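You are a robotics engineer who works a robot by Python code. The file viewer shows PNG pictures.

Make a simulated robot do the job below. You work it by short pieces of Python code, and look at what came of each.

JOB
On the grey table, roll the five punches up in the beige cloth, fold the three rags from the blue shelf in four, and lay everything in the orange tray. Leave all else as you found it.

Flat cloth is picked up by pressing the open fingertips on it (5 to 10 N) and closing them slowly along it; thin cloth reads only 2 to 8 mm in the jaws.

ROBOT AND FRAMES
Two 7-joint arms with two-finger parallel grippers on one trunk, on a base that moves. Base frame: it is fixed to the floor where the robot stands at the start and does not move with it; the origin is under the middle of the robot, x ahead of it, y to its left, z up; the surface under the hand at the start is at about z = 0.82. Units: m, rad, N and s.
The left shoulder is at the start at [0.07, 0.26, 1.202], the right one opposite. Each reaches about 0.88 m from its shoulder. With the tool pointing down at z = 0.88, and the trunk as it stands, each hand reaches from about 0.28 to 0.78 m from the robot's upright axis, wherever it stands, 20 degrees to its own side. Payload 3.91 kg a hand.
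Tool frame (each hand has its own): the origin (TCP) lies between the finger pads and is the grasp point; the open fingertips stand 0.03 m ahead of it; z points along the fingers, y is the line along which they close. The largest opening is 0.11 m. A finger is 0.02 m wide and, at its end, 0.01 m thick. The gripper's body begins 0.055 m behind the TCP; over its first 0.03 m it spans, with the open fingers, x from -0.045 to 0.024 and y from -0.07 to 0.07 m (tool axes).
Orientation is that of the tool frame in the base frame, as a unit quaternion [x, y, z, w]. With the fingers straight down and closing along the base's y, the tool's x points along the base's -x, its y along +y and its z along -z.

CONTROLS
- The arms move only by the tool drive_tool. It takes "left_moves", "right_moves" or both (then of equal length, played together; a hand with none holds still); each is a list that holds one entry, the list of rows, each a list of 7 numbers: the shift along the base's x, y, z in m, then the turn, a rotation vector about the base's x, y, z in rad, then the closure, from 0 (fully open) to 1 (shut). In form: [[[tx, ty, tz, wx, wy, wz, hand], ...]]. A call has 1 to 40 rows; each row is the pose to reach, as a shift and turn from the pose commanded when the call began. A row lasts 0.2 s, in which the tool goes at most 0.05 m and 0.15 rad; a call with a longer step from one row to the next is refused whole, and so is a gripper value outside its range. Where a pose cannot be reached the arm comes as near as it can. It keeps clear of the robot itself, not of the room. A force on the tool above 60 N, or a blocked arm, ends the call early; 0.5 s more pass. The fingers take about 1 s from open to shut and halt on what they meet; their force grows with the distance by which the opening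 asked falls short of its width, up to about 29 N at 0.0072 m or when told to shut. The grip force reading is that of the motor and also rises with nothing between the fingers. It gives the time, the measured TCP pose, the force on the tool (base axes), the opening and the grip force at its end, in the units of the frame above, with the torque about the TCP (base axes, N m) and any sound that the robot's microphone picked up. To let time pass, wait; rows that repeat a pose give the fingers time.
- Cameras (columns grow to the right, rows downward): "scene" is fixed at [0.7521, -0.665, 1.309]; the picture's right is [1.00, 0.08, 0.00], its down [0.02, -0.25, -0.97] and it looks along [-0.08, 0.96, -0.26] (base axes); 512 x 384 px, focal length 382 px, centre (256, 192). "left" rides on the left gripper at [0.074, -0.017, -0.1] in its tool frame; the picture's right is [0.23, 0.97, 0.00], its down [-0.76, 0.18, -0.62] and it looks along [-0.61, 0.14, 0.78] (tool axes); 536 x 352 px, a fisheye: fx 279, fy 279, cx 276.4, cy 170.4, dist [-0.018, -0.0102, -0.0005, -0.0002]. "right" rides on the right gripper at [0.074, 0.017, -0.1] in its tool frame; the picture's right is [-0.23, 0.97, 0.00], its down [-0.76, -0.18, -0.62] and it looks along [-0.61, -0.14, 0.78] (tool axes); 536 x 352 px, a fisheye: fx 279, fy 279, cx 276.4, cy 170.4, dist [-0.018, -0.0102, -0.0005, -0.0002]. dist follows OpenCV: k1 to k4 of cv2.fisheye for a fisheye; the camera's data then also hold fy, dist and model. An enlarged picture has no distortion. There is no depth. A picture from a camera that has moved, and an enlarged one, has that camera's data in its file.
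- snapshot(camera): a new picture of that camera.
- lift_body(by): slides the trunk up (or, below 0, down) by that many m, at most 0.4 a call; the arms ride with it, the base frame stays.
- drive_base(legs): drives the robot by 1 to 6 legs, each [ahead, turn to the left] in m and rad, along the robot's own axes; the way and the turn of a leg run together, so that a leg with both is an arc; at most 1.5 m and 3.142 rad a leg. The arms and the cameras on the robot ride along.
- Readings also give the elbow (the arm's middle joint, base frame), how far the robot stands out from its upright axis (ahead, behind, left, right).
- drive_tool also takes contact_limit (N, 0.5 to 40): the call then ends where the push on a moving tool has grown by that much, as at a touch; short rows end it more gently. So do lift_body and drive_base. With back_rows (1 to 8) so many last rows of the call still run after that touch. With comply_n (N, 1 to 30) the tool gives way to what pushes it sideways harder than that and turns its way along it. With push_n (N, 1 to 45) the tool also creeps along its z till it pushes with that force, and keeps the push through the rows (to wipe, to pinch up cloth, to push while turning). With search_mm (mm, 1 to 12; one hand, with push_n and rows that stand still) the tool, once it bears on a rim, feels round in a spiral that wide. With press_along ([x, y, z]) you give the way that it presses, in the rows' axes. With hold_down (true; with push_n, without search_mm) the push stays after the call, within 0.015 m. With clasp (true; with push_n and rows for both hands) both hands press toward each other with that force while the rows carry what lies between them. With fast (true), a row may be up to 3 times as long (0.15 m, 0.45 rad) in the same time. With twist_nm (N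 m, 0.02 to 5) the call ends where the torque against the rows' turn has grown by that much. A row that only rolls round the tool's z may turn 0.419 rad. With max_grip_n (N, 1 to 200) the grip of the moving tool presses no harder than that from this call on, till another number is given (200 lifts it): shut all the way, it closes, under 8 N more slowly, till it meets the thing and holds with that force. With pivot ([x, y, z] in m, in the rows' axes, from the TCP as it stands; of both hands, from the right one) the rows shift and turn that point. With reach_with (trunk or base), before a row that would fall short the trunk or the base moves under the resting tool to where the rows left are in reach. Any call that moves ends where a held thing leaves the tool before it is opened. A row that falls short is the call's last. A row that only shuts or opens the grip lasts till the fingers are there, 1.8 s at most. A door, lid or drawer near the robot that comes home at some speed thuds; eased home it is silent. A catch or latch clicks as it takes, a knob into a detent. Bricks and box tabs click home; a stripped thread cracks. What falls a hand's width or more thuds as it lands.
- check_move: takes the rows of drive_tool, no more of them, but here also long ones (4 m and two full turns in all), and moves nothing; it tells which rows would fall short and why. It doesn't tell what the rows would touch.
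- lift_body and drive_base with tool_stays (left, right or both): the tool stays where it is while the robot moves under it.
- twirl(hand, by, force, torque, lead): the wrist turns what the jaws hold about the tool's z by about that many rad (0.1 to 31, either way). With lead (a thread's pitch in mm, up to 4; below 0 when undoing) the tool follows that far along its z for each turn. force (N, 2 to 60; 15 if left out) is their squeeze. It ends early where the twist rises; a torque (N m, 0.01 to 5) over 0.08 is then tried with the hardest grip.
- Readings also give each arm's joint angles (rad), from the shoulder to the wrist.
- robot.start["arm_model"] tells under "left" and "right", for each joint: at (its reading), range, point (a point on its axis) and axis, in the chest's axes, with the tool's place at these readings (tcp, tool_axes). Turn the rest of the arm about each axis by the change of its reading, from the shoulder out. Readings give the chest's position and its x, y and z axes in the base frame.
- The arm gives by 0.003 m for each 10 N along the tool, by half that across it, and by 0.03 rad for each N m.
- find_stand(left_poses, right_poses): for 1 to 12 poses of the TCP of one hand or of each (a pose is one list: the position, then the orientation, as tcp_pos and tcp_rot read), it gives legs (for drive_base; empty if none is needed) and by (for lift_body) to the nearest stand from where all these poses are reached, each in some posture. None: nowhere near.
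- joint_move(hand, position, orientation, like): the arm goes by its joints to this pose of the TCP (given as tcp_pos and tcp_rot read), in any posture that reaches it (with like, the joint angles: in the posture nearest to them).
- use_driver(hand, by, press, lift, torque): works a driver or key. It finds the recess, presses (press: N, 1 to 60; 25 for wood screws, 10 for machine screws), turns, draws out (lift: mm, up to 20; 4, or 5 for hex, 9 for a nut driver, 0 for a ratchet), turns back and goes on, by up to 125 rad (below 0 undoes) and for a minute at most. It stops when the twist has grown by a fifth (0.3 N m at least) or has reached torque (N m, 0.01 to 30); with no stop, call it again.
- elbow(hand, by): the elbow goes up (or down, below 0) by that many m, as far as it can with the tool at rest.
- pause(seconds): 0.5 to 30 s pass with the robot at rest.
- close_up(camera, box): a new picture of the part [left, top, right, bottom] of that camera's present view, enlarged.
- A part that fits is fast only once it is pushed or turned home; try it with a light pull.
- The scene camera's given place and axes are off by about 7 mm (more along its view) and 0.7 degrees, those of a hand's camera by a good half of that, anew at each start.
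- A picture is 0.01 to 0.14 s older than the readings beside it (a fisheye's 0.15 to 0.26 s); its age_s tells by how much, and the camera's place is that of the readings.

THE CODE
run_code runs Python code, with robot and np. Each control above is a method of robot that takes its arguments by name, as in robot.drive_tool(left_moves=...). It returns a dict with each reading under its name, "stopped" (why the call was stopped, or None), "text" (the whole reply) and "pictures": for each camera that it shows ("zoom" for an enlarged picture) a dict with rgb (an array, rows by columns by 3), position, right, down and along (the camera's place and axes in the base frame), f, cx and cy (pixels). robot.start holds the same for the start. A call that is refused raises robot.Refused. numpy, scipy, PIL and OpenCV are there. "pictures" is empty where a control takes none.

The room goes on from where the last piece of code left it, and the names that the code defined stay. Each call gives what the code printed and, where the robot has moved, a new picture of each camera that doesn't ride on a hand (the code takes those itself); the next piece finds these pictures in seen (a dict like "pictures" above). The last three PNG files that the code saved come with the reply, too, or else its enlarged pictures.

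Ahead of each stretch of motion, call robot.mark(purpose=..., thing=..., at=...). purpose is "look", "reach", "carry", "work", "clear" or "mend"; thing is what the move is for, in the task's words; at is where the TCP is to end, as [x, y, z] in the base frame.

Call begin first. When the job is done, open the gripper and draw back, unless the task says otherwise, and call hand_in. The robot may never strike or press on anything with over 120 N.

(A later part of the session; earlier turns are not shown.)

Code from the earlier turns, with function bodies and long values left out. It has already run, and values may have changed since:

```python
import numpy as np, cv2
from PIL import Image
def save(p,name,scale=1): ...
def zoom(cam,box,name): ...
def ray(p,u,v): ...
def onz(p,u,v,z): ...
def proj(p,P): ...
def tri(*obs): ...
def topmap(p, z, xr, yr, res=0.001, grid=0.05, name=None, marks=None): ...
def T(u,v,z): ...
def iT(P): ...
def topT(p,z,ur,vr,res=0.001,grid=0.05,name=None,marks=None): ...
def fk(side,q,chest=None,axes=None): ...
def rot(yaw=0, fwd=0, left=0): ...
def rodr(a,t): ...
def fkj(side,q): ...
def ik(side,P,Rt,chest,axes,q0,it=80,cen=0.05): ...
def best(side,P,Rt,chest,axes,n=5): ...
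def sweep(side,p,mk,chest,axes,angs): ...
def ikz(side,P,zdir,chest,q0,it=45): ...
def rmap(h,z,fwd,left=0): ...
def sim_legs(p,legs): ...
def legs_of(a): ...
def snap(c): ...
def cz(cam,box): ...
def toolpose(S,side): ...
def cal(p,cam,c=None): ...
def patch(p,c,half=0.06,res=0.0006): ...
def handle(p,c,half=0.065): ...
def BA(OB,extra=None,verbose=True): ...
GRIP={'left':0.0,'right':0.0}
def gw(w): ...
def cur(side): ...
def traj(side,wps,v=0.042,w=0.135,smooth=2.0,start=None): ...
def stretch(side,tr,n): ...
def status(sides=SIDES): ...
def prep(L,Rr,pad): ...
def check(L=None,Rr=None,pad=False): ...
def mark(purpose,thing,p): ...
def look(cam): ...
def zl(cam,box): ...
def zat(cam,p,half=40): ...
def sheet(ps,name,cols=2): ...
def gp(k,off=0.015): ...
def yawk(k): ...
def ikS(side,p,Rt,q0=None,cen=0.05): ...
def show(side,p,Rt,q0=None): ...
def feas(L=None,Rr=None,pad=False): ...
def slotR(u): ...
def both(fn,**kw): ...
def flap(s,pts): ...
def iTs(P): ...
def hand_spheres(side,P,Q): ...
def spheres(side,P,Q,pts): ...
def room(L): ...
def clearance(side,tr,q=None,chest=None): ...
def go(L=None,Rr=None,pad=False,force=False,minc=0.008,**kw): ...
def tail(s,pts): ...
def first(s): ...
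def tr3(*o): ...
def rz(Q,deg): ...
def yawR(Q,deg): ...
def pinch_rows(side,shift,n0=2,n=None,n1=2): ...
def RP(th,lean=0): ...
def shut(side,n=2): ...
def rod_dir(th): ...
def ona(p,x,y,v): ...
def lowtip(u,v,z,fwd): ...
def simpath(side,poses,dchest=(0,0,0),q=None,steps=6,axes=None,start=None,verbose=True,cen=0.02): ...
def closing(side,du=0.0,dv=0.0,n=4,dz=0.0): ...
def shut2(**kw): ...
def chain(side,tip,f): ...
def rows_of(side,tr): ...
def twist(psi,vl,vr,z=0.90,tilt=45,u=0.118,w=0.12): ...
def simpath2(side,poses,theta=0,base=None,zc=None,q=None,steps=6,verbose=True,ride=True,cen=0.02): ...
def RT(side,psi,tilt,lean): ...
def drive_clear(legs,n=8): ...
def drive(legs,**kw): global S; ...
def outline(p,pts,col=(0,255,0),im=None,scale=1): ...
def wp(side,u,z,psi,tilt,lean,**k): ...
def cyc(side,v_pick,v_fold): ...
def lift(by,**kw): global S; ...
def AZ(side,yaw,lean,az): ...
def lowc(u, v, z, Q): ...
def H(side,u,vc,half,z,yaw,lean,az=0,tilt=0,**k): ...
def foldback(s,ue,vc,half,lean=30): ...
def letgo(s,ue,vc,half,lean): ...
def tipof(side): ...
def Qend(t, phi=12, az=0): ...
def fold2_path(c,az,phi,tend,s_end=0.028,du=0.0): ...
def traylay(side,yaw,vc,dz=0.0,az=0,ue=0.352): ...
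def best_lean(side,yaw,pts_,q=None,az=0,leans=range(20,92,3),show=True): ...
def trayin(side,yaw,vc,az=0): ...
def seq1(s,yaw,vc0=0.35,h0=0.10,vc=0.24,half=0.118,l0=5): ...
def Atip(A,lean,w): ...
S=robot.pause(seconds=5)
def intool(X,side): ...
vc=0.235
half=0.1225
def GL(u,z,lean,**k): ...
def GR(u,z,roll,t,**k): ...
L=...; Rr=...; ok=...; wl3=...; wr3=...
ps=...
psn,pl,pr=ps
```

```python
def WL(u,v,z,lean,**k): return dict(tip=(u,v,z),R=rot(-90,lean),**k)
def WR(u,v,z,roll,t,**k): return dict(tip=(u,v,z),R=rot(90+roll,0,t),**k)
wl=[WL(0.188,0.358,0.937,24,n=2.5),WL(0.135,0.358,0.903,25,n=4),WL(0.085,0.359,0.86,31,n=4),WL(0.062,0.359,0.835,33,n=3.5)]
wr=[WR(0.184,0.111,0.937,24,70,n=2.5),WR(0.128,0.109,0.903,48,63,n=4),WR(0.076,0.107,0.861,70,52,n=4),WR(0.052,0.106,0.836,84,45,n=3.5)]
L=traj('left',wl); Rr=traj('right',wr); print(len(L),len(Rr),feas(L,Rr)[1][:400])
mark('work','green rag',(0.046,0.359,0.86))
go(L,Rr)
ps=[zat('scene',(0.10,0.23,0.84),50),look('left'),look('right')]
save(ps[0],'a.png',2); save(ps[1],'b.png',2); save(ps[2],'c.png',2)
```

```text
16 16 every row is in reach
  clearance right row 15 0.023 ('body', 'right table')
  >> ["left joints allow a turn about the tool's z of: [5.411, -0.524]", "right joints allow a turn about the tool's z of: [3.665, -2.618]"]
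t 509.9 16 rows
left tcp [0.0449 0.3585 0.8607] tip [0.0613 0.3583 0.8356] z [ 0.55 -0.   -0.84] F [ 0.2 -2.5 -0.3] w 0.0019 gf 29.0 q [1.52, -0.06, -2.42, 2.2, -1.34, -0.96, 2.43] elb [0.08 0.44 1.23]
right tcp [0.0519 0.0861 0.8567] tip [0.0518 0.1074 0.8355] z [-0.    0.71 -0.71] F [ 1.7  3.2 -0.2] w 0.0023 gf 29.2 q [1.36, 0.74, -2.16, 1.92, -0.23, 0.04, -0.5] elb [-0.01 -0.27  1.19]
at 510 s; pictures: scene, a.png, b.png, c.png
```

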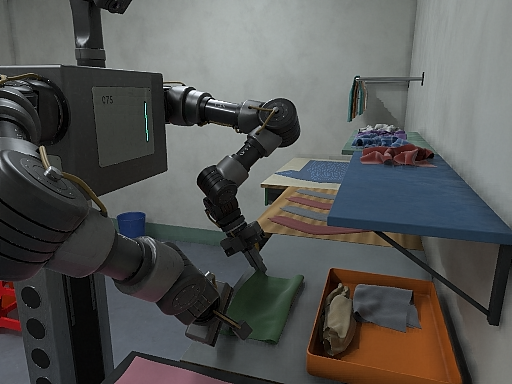

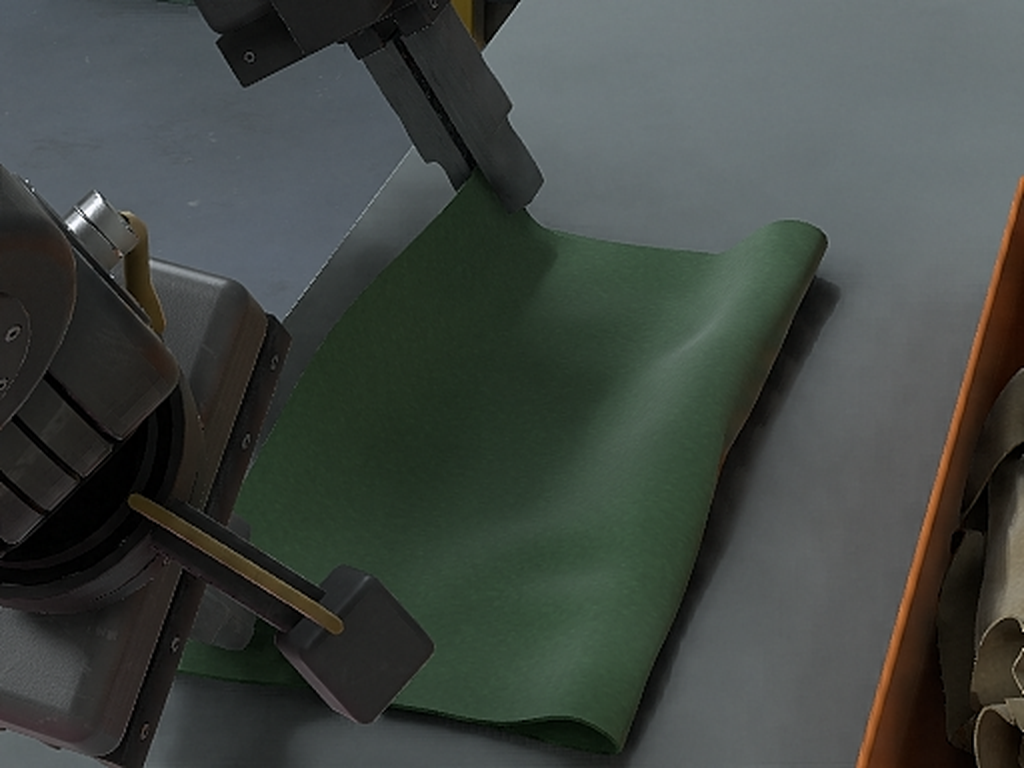

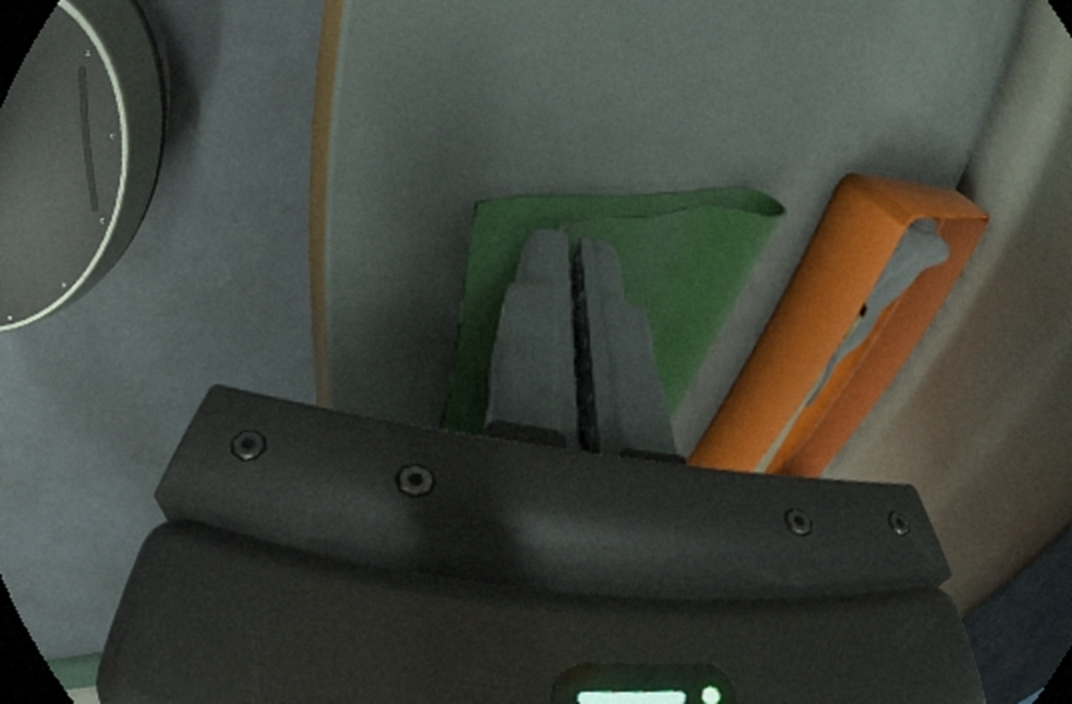

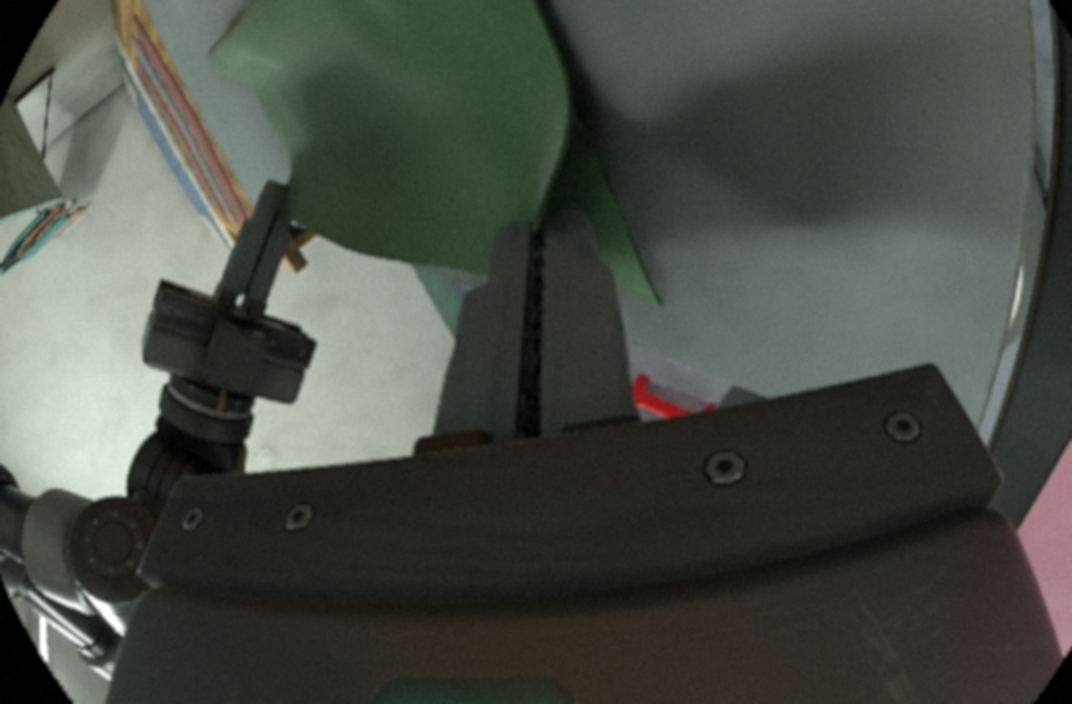

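```python
wl=[WL(0.06,0.358,0.838,31,g=gw(0.016),n=2.5),WL(0.035,0.36,0.856,22,n=2.5),WL(0.06,0.40,0.92,15,n=3),WL(0.12,0.50,1.0,15,n=5)]
wr=[WR(0.052,0.106,0.839,84,45,g=gw(0.016),n=2.5),WR(0.052,0.078,0.855,86,42,n=2.5),WR(0.07,0.09,0.90,90,28,n=3),dict(tip=(0.108,0.23,0.885),R=rot(180),g=gw(0.08),n=5)]
L=traj('left',wl); Rr=traj('right',wr); print(len(L),len(Rr),feas(L,Rr)[1][:400])
mark('reach','green rag',(0.108,0.23,0.915))
go(L,Rr)
ps=[zat('scene',(0.10,0.23,0.84),50),look('left'),look('right')]
save(ps[0],'a.png',2); save(ps[2],'b.png',2)
Image.fromarray(np.hstack([topT(p,0.825,(0.0,0.24),(0.05,0.42),res=0.0006) for p in ps])).save('c.png')
```

```text
15 15 every row is in reach
  clearance right row 0 0.023 ('body', 'right table')
  >> ["left joints allow a turn about the tool's z of: [4.363, -1.571]", "right joints allow a turn about the tool's z of: [2.967, -3.316]"]
t 513.4 15 rows
left tcp [0.112  0.5    1.0301] tip [0.1198 0.4999 1.0011] z [ 0.26 -0.01 -0.97] F [ 0.1  0.1 -0.4] w 0.0158 gf 0.0 q [2.01, 0.7, -2.16, 2.22, -1.1, -0.18, 1.44] elb [-0.01  0.71  1.38]
right tcp [0.1077 0.2307 0.9154] tip [0.1077 0.2306 0.8854] z [-0. -0. -1.] F [-0.4 -0.3  0.7] w 0.0798 gf 0.2 q [1.71, -0.12, -2.14, 1.57, -0.98, 0.14, 0.12] elb [0.07 0.03 1.31]
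at 513 s; pictures: scene, a.png, b.png, c.png
```

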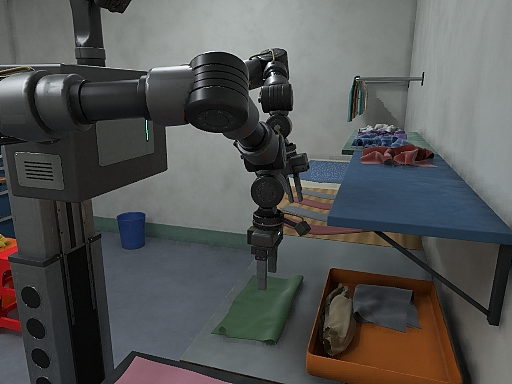

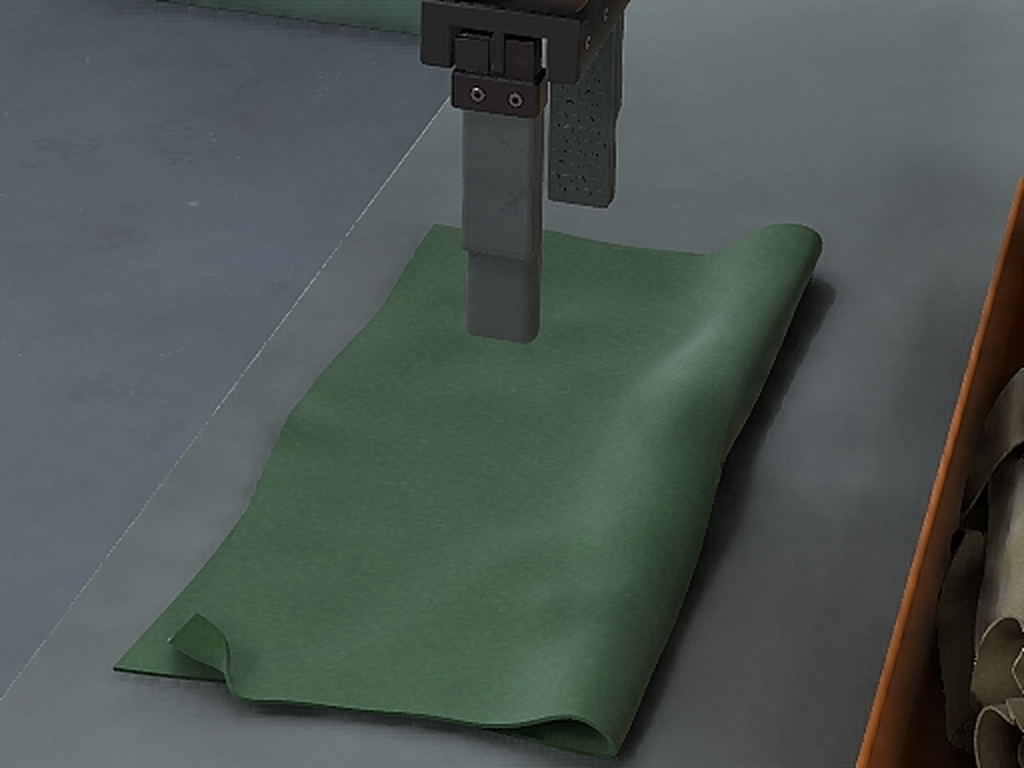

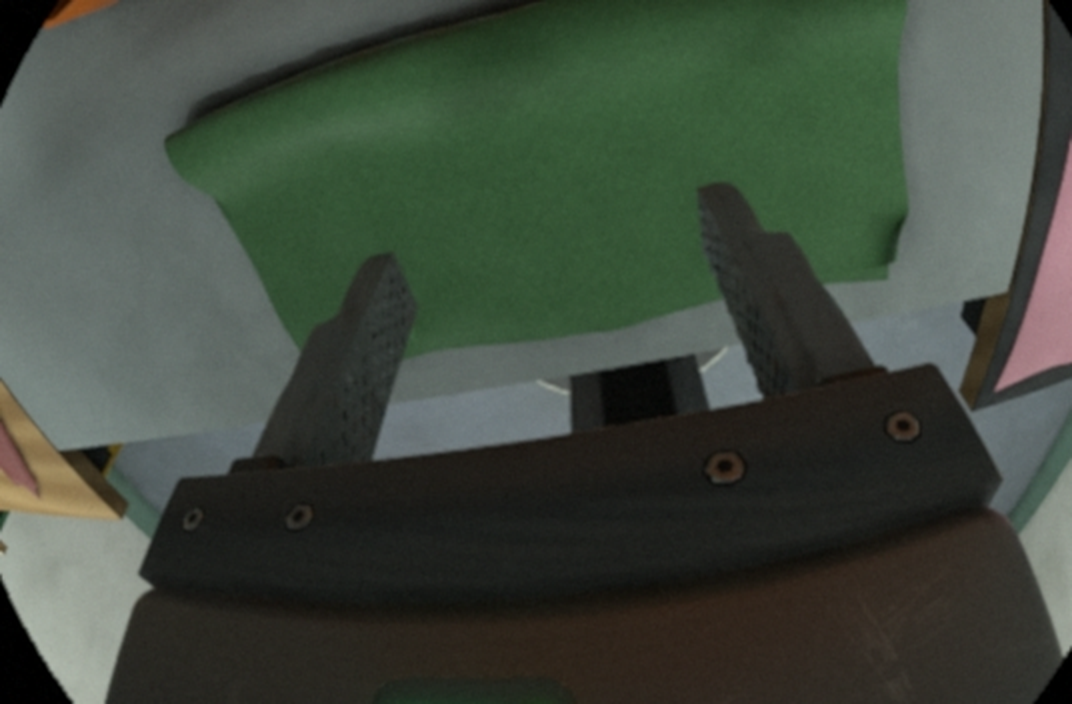

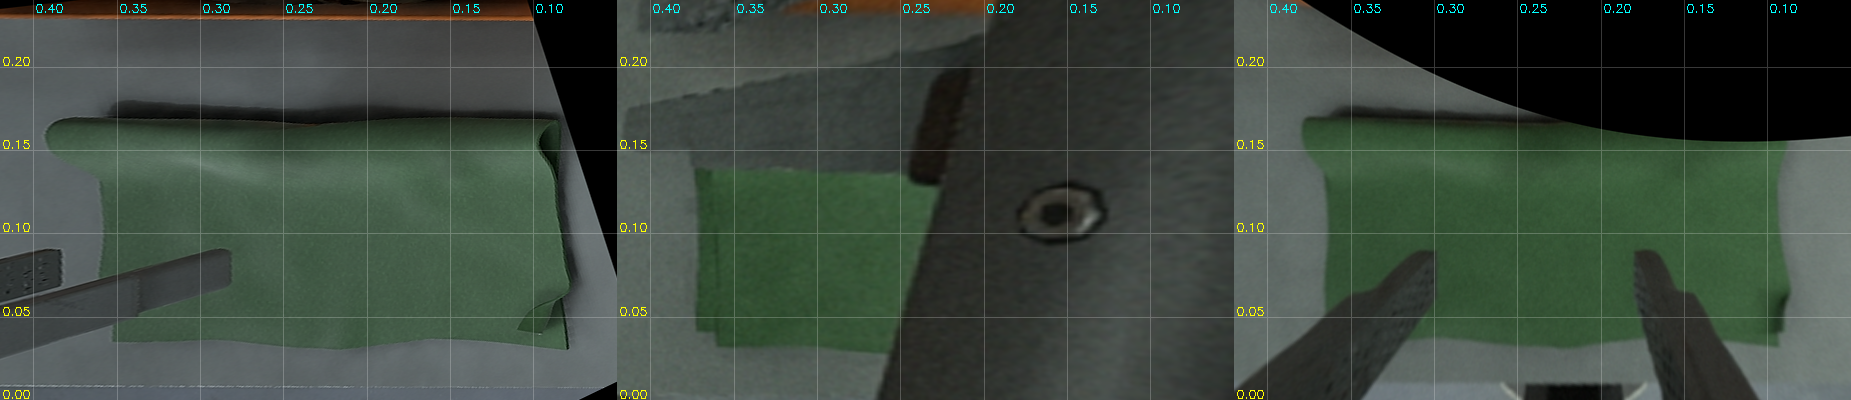

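```python
mark('work','green rag',(0.106,0.2295,0.853))
go(None,traj('right',[dict(tip=(0.106,0.2295,0.8245),R=rot(179),v=0.02)],smooth=2))
P,Q=cur('right'); g0=GRIP['right']
rows=[(P,Q,g0)]*3+[(P,Q,gw(0.08-0.035*k/6)) for k in range(1,7)]
go(None,rows,push_n=6)
ps=[zat('scene',(0.10,0.23,0.84),50),look('left'),look('right')]
save(ps[0],'a.png',2); save(ps[2],'b.png',2)
Image.fromarray(np.hstack([topT(p,0.825,(0.0,0.24),(0.05,0.42),res=0.0006) for p in ps])).save('c.png')
```

```text
>> ["right joints allow a turn about the tool's z of: [3.142, -3.316]"]
t 514.9 6 rows
right tcp [0.1063 0.2297 0.8542] tip [0.1062 0.2295 0.8242] z [-0. -0. -1.] F [-0.4 -0.2  0.7] w 0.0798 gf 0.1 q [1.58, -0.15, -2.21, 1.47, -0.94, 0.07, 0.07] elb [0.07 0.04 1.26]
  >> ["right joints allow a turn about the tool's z of: [3.142, -3.316]"]
t 518.3 9 rows
right tcp [0.1062 0.2298 0.8526] tip [0.1062 0.2298 0.8226] z [ 0.  0. -1.] F [ 0.3 -0.1  5.7] w 0.0441 gf 0.7 q [1.57, -0.14, -2.2, 1.47, -0.94, 0.06, 0.07] elb [0.07 0.04 1.25]
at 518 s; pictures: scene, a.png, b.png, c.png
```

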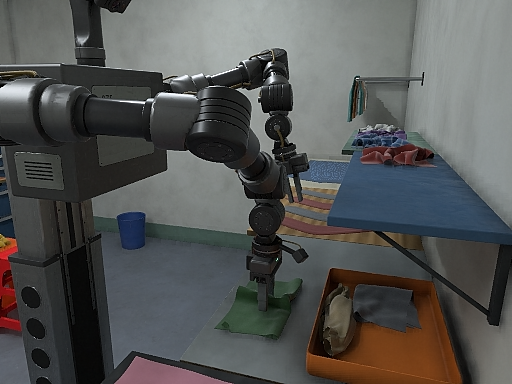

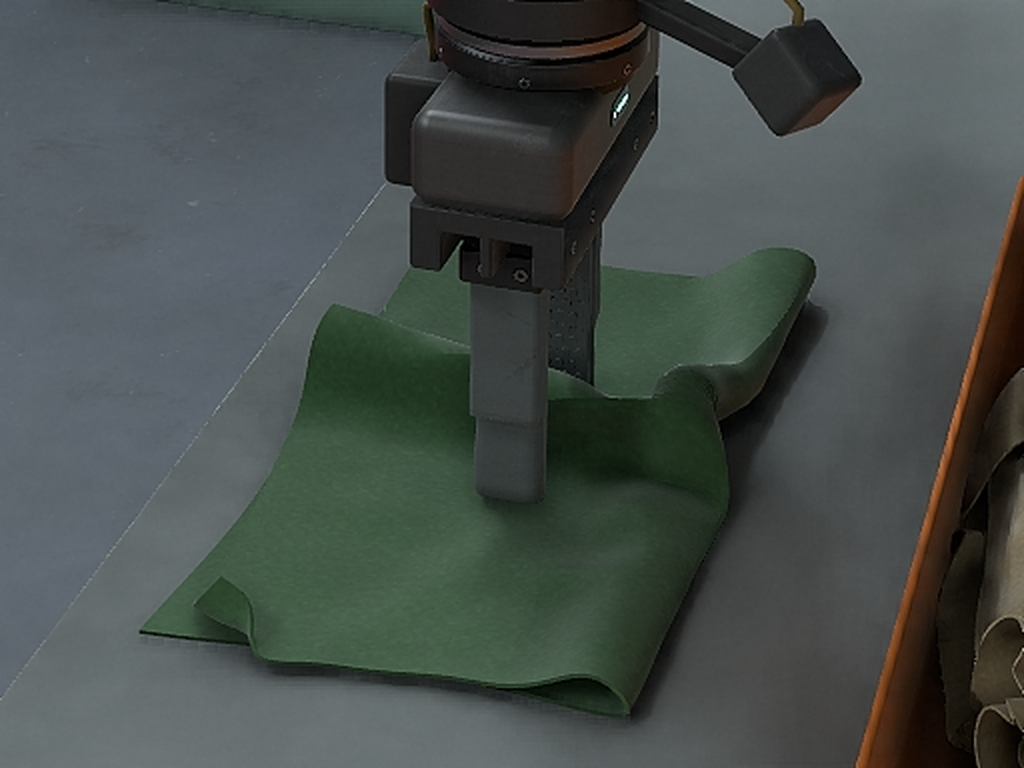

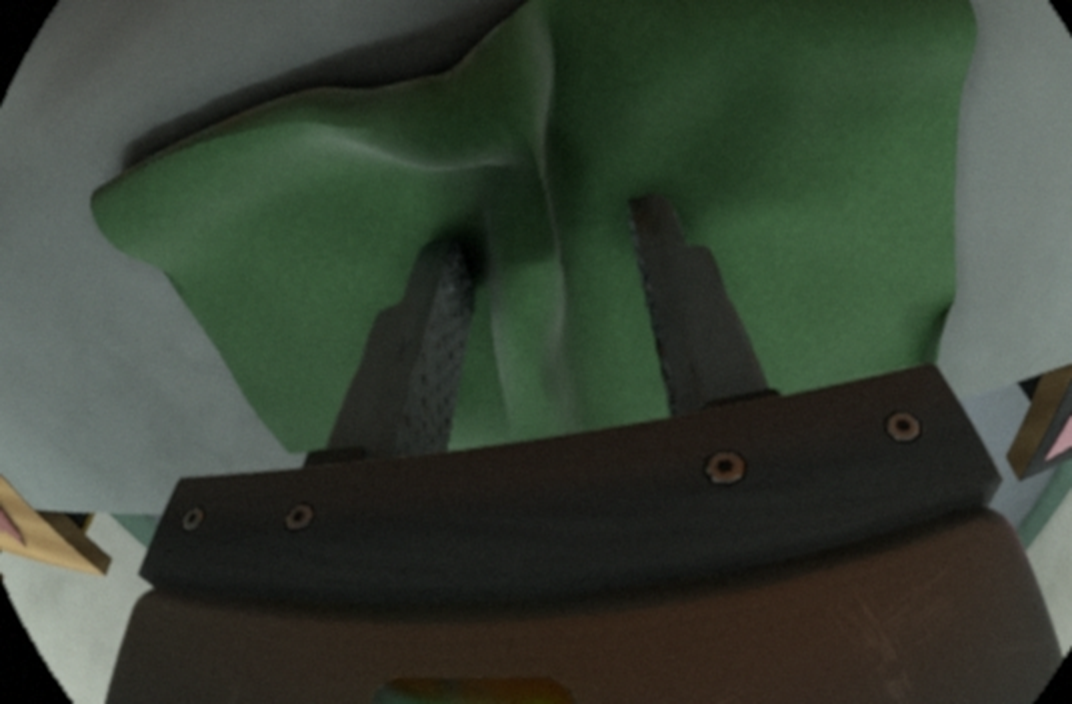

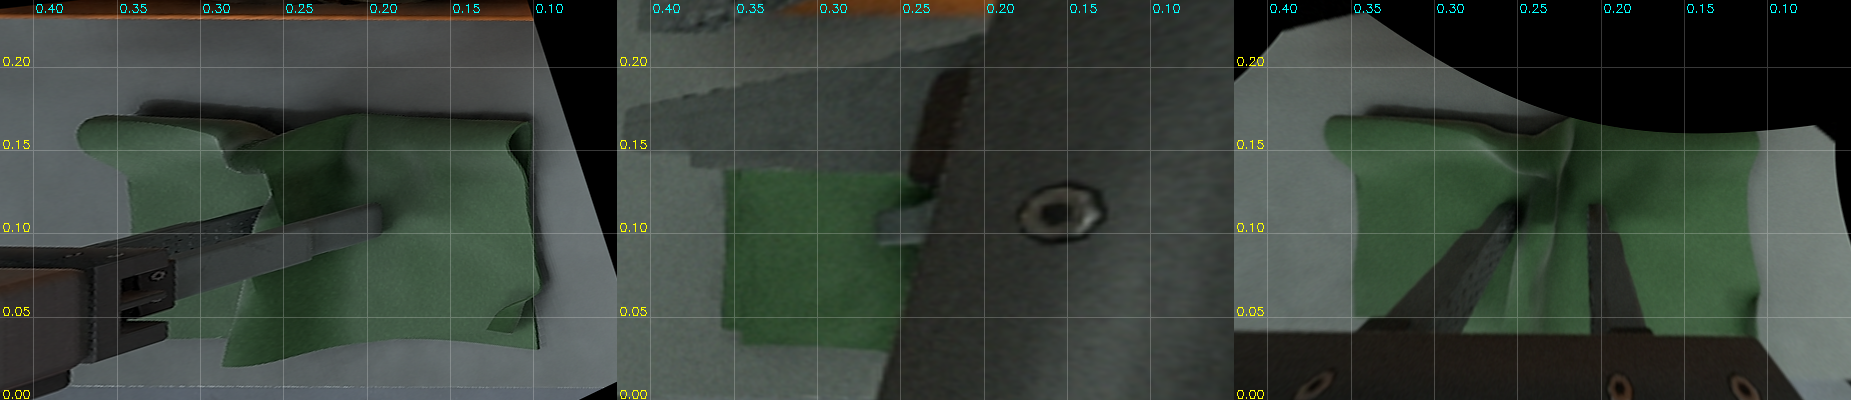

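```python
P,Q=cur('right')
rows=[(P,Q,gw(0.045-0.04*k/6)) for k in range(1,7)]+[(P,Q,1.0)]*2
go(None,rows,push_n=5)
save(zat('scene',(0.10,0.23,0.84),50),'c.png',2)
print(S['right_gripper_width'])
mark('carry','green rag',(0.106,0.22,0.98))
go(None,traj('right',[dict(tip=(0.106,0.2295,0.87),v=0.016),dict(tip=(0.106,0.22,0.95),v=0.02)]))
ps=[zat('scene',(0.11,0.22,0.90),48),look('left'),look('right')]
save(ps[0],'a.png',2); save(ps[2],'b.png',2)
```

```text
>> ["right joints allow a turn about the tool's z of: [3.142, -3.316]"]
t 521.3 8 rows
right tcp [0.1063 0.2302 0.8527] tip [0.1063 0.2301 0.8227] z [-0. -0. -1.] F [-0.7 -0.   4.1] w 0.0088 gf 18.0 q [1.57, -0.15, -2.2, 1.47, -0.94, 0.07, 0.07] elb [0.07 0.04 1.25]
0.0088
  >> ["right joints allow a turn about the tool's z of: [2.967, -3.316]"]
t 523.6 9 rows
right tcp [0.1062 0.2194 0.9789] tip [0.1062 0.2194 0.9489] z [-0. -0. -1.] F [-0.5  0.2  0.2] w 0.0086 gf 16.8 q [1.83, -0.06, -2.05, 1.68, -1.05, 0.2, 0.17] elb [0.07 0.01 1.35]
at 525 s; pictures: scene, c.png, a.png, b.png
```

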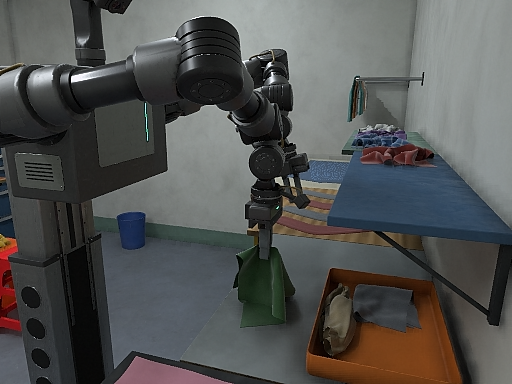

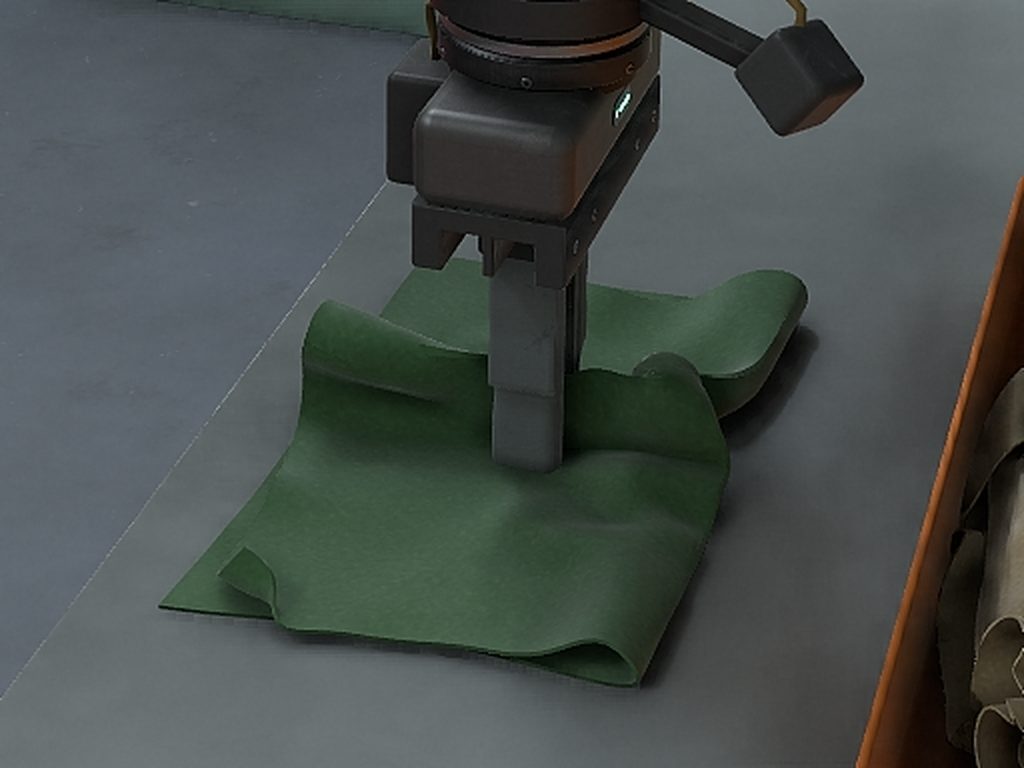

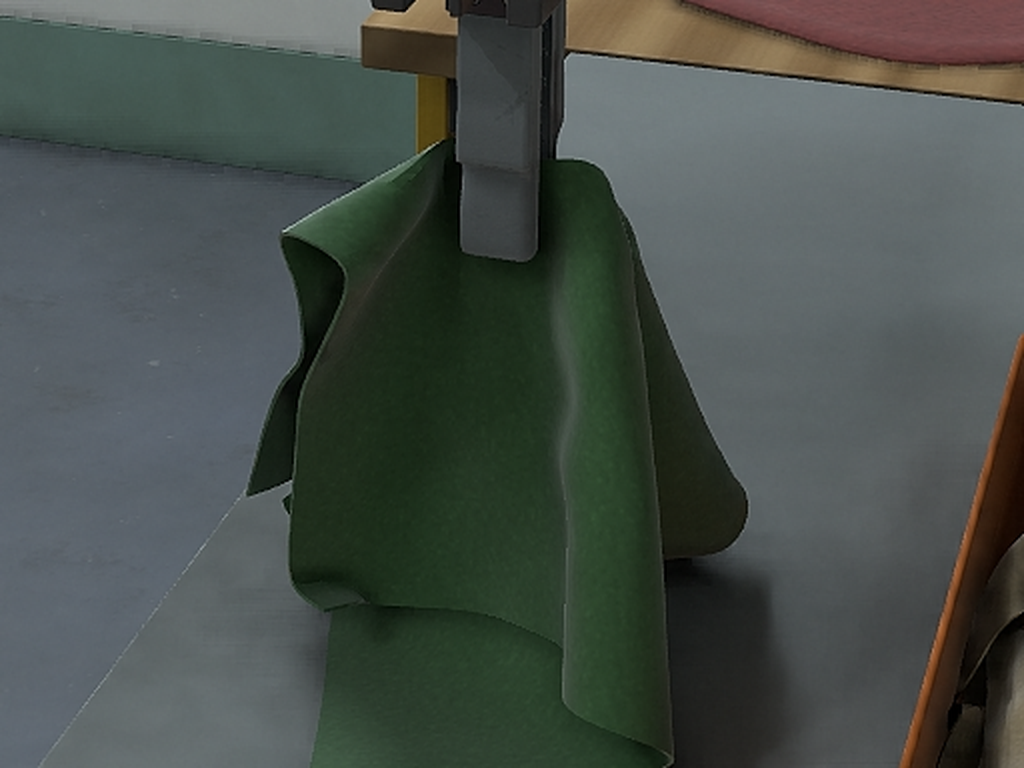

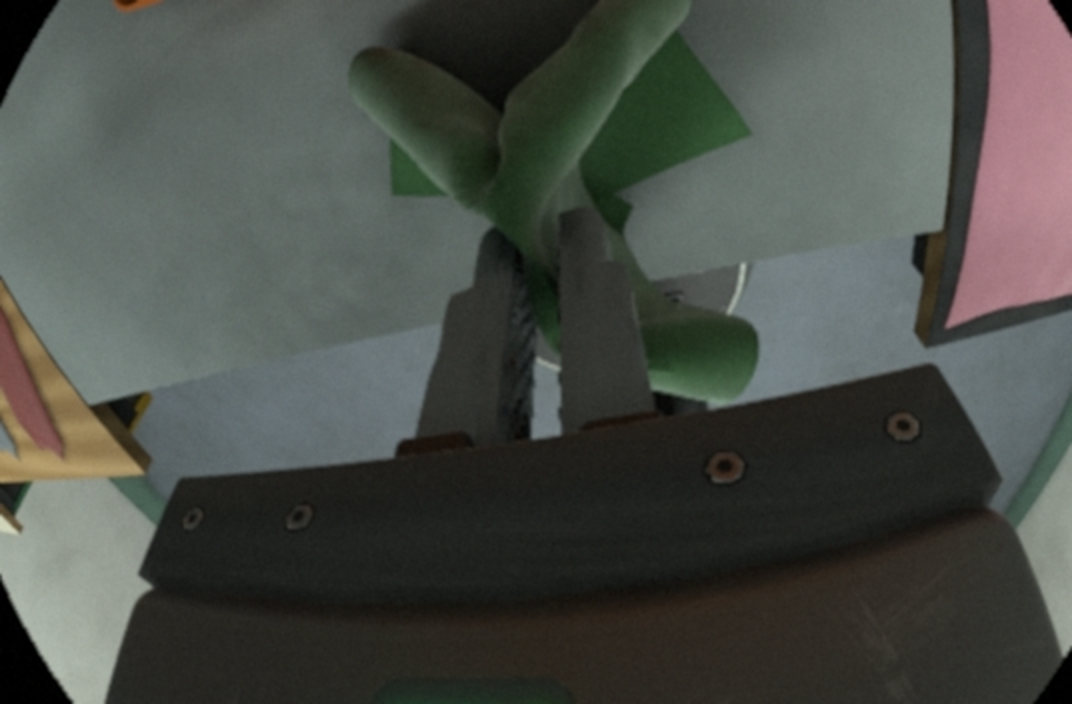

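```python
status()
ps=[zat('scene',(0.11,0.21,0.875),58),look('left'),look('right')]
save(ps[0],'a.png',2); save(ps[1],'b.png',2)
Image.fromarray(np.hstack([topT(p,0.822,(0.0,0.24),(0.05,0.42),res=0.0006) for p in ps])).save('c.png')
```

```text
left tcp [0.1122 0.5003 1.0297] tip [0.12   0.5001 1.0007] z [ 0.26 -0.01 -0.97] F [ 0.1 -0.2 -0.6] w 0.0158 gf 0.1 q [2.01, 0.7, -2.16, 2.22, -1.1, -0.17, 1.44] elb [-0.01  0.71  1.38]
right tcp [0.1062 0.2194 0.9789] tip [0.1062 0.2194 0.9489] z [-0. -0. -1.] F [-0.5  0.2  0.2] w 0.0086 gf 16.8 q [1.83, -0.06, -2.05, 1.68, -1.05, 0.2, 0.17] elb [0.07 0.01 1.35]
at 525 s; pictures: a.png, b.png, c.png
```

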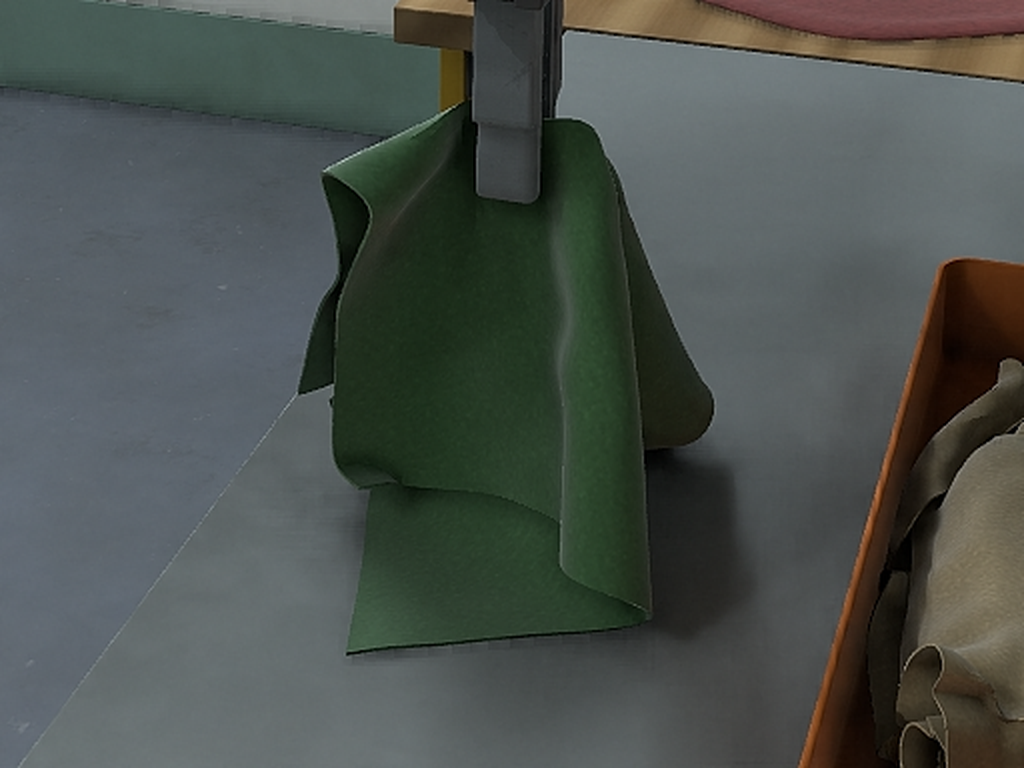

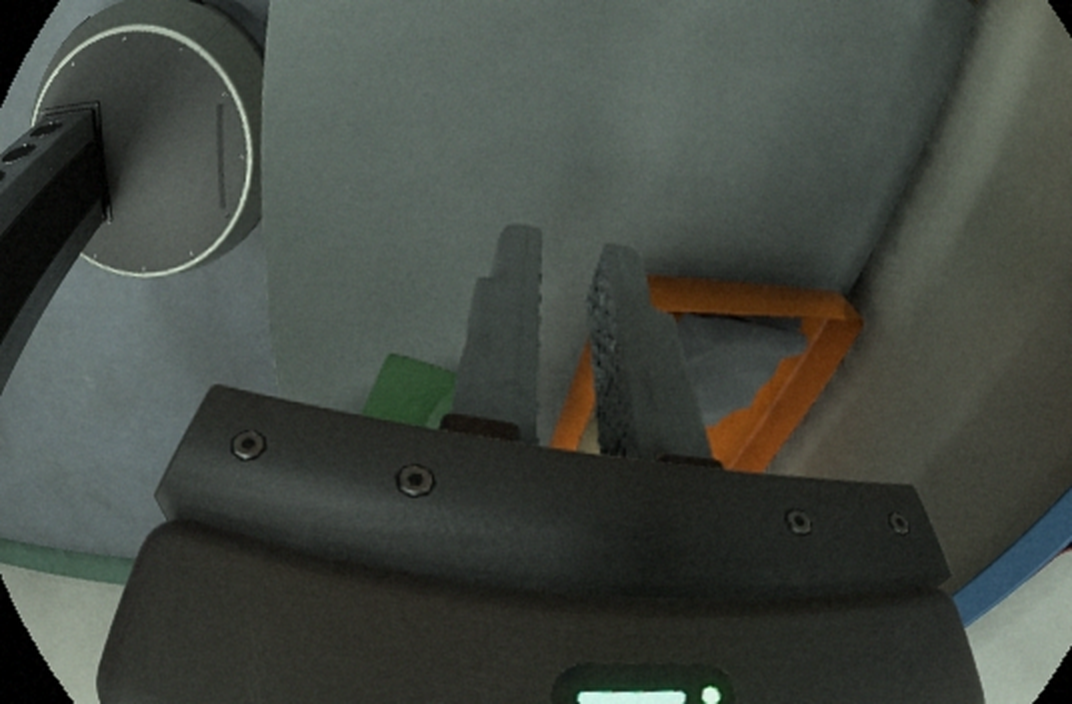

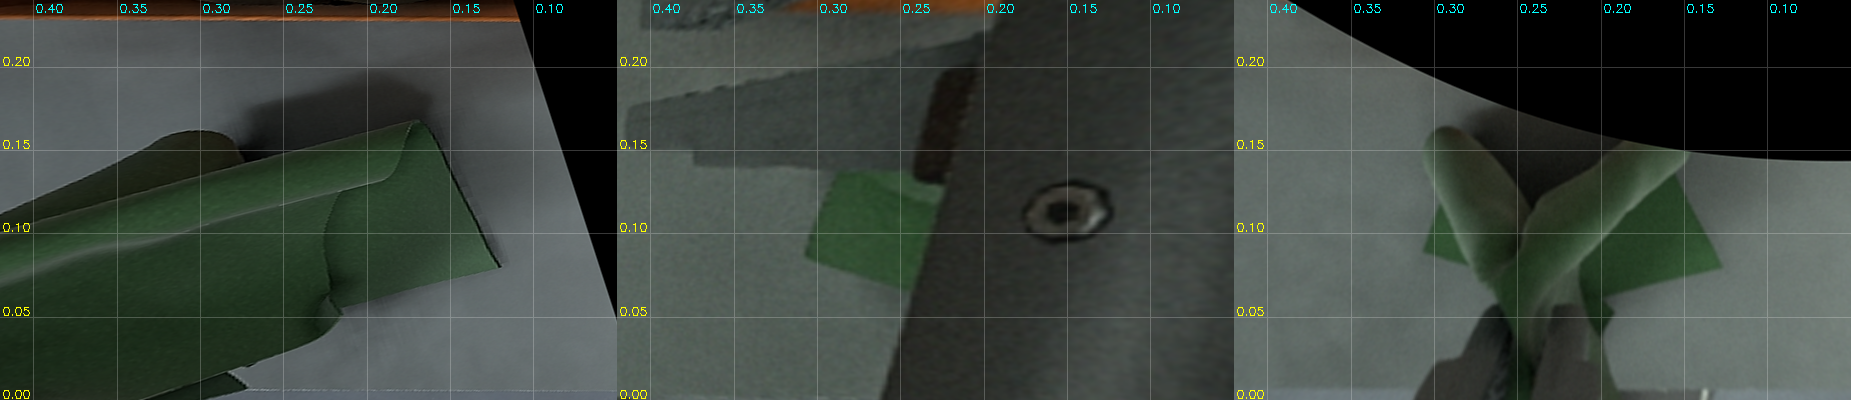

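```python
mark('mend','green rag',(0.118,0.223,0.925))
go(None,traj('right',[dict(tip=(0.118,0.223,0.895),v=0.011)]))
ps=[zat('scene',(0.11,0.21,0.86),52),look('left'),look('right')]
save(ps[0],'a.png',2); save(ps[2],'b.png',2)
Image.fromarray(np.hstack([topT(p,0.822,(0.0,0.24),(0.05,0.42),res=0.0006) for p in ps])).save('c.png')
```

```text
>> ["right joints allow a turn about the tool's z of: [2.967, -3.316]"]
t 526.6 8 rows
right tcp [0.1175 0.2232 0.9243] tip [0.1174 0.2232 0.8943] z [-0. -0. -1.] F [-0.5 -0.1  0.8] w 0.0086 gf 17.5 q [1.72, -0.09, -2.12, 1.57, -1.01, 0.15, 0.1] elb [0.07 0.02 1.31]
at 527 s; pictures: scene, a.png, b.png, c.png
```

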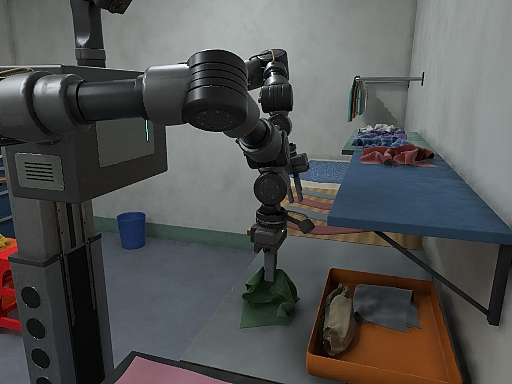

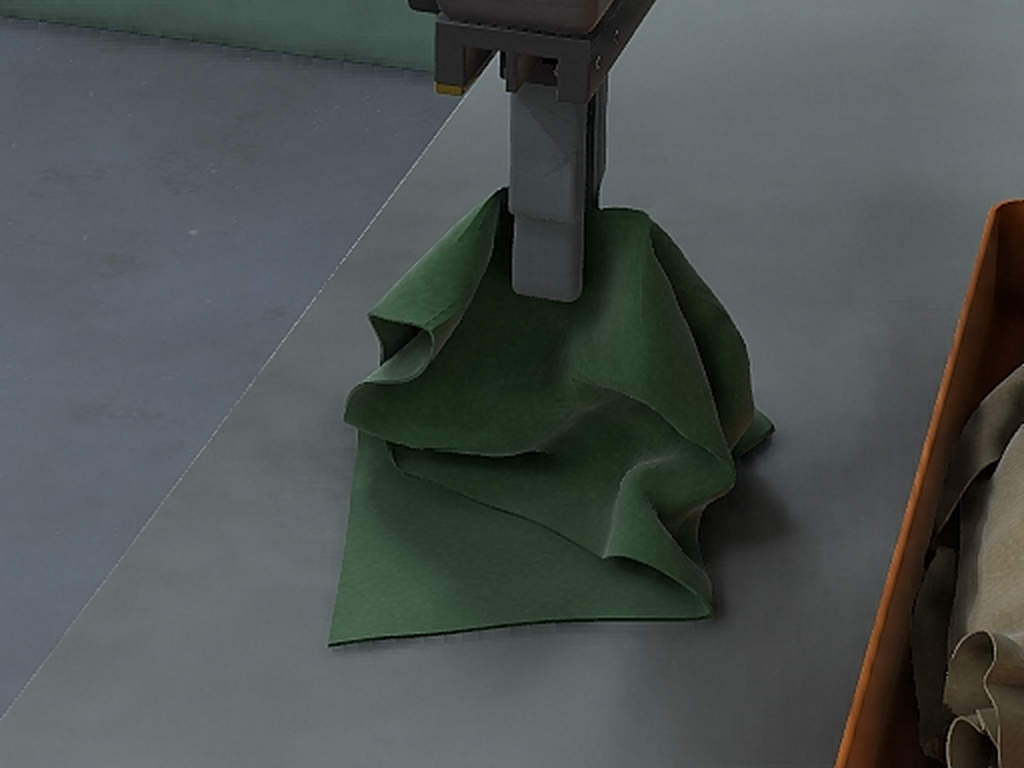

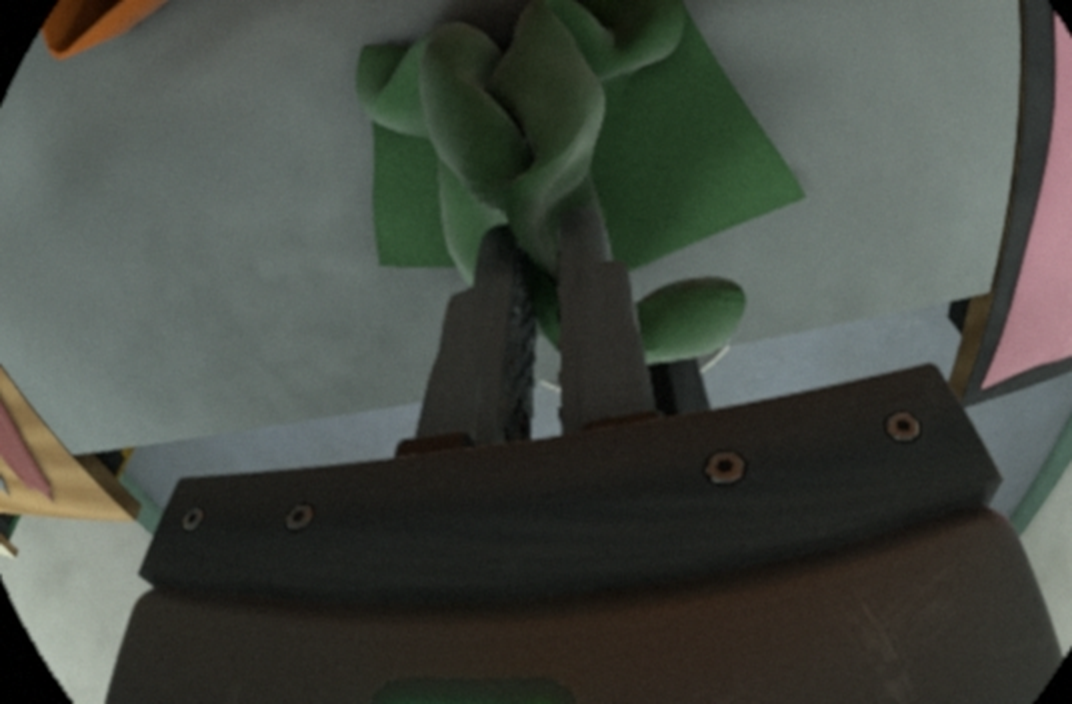

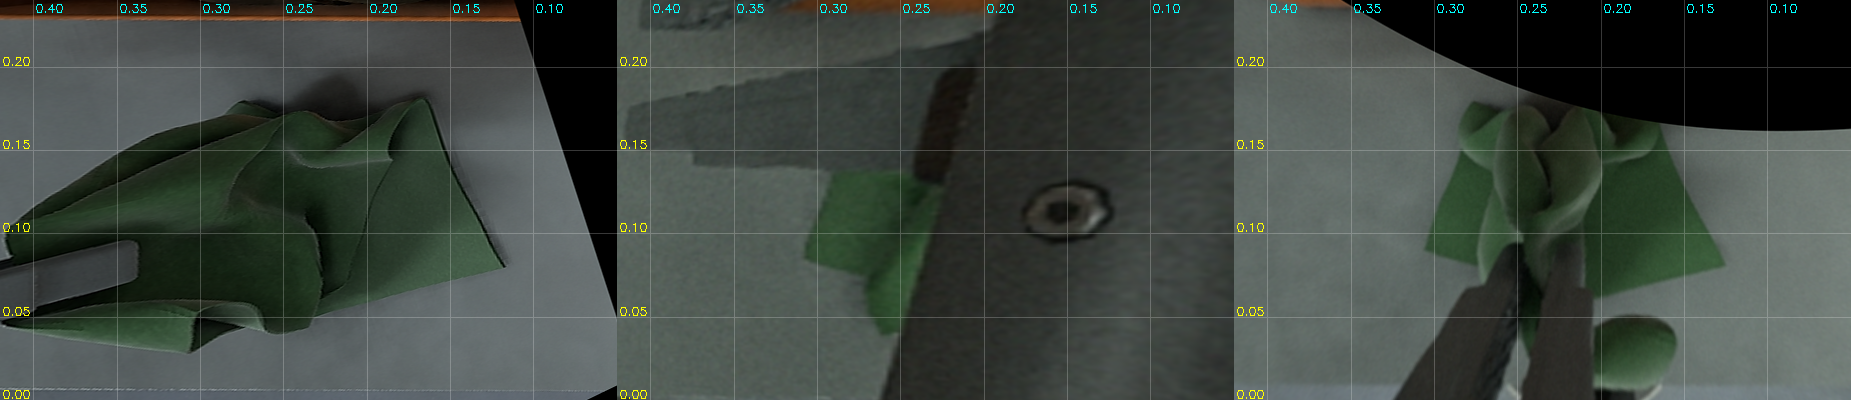

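```python
mark('mend','green rag',(0.165,0.223,0.905))
go(None,traj('right',[dict(tip=(0.145,0.223,0.895),v=0.014),dict(tip=(0.168,0.223,0.872),v=0.014)]),max_grip_n=28)
ps=[zat('scene',(0.12,0.21,0.85),52),look('left'),look('right')]
save(ps[0],'a.png',2); save(ps[2],'b.png',2)
Image.fromarray(np.hstack([topT(p,0.822,(0.0,0.24),(0.05,0.42),res=0.0006) for p in ps])).save('c.png')
```

```text
>> ["right joints allow a turn about the tool's z of: [3.316, -3.142]"]
t 528.7 7 rows
right tcp [0.1683 0.2233 0.9017] tip [0.1682 0.2232 0.8717] z [-0. -0. -1.] F [-0.7  0.1  0.5] w 0.0086 gf 17.2 q [1.66, -0.14, -2.18, 1.31, -0.98, 0.24, -0.07] elb [0.07 0.04 1.28]
at 529 s; pictures: scene, a.png, b.png, c.png
```

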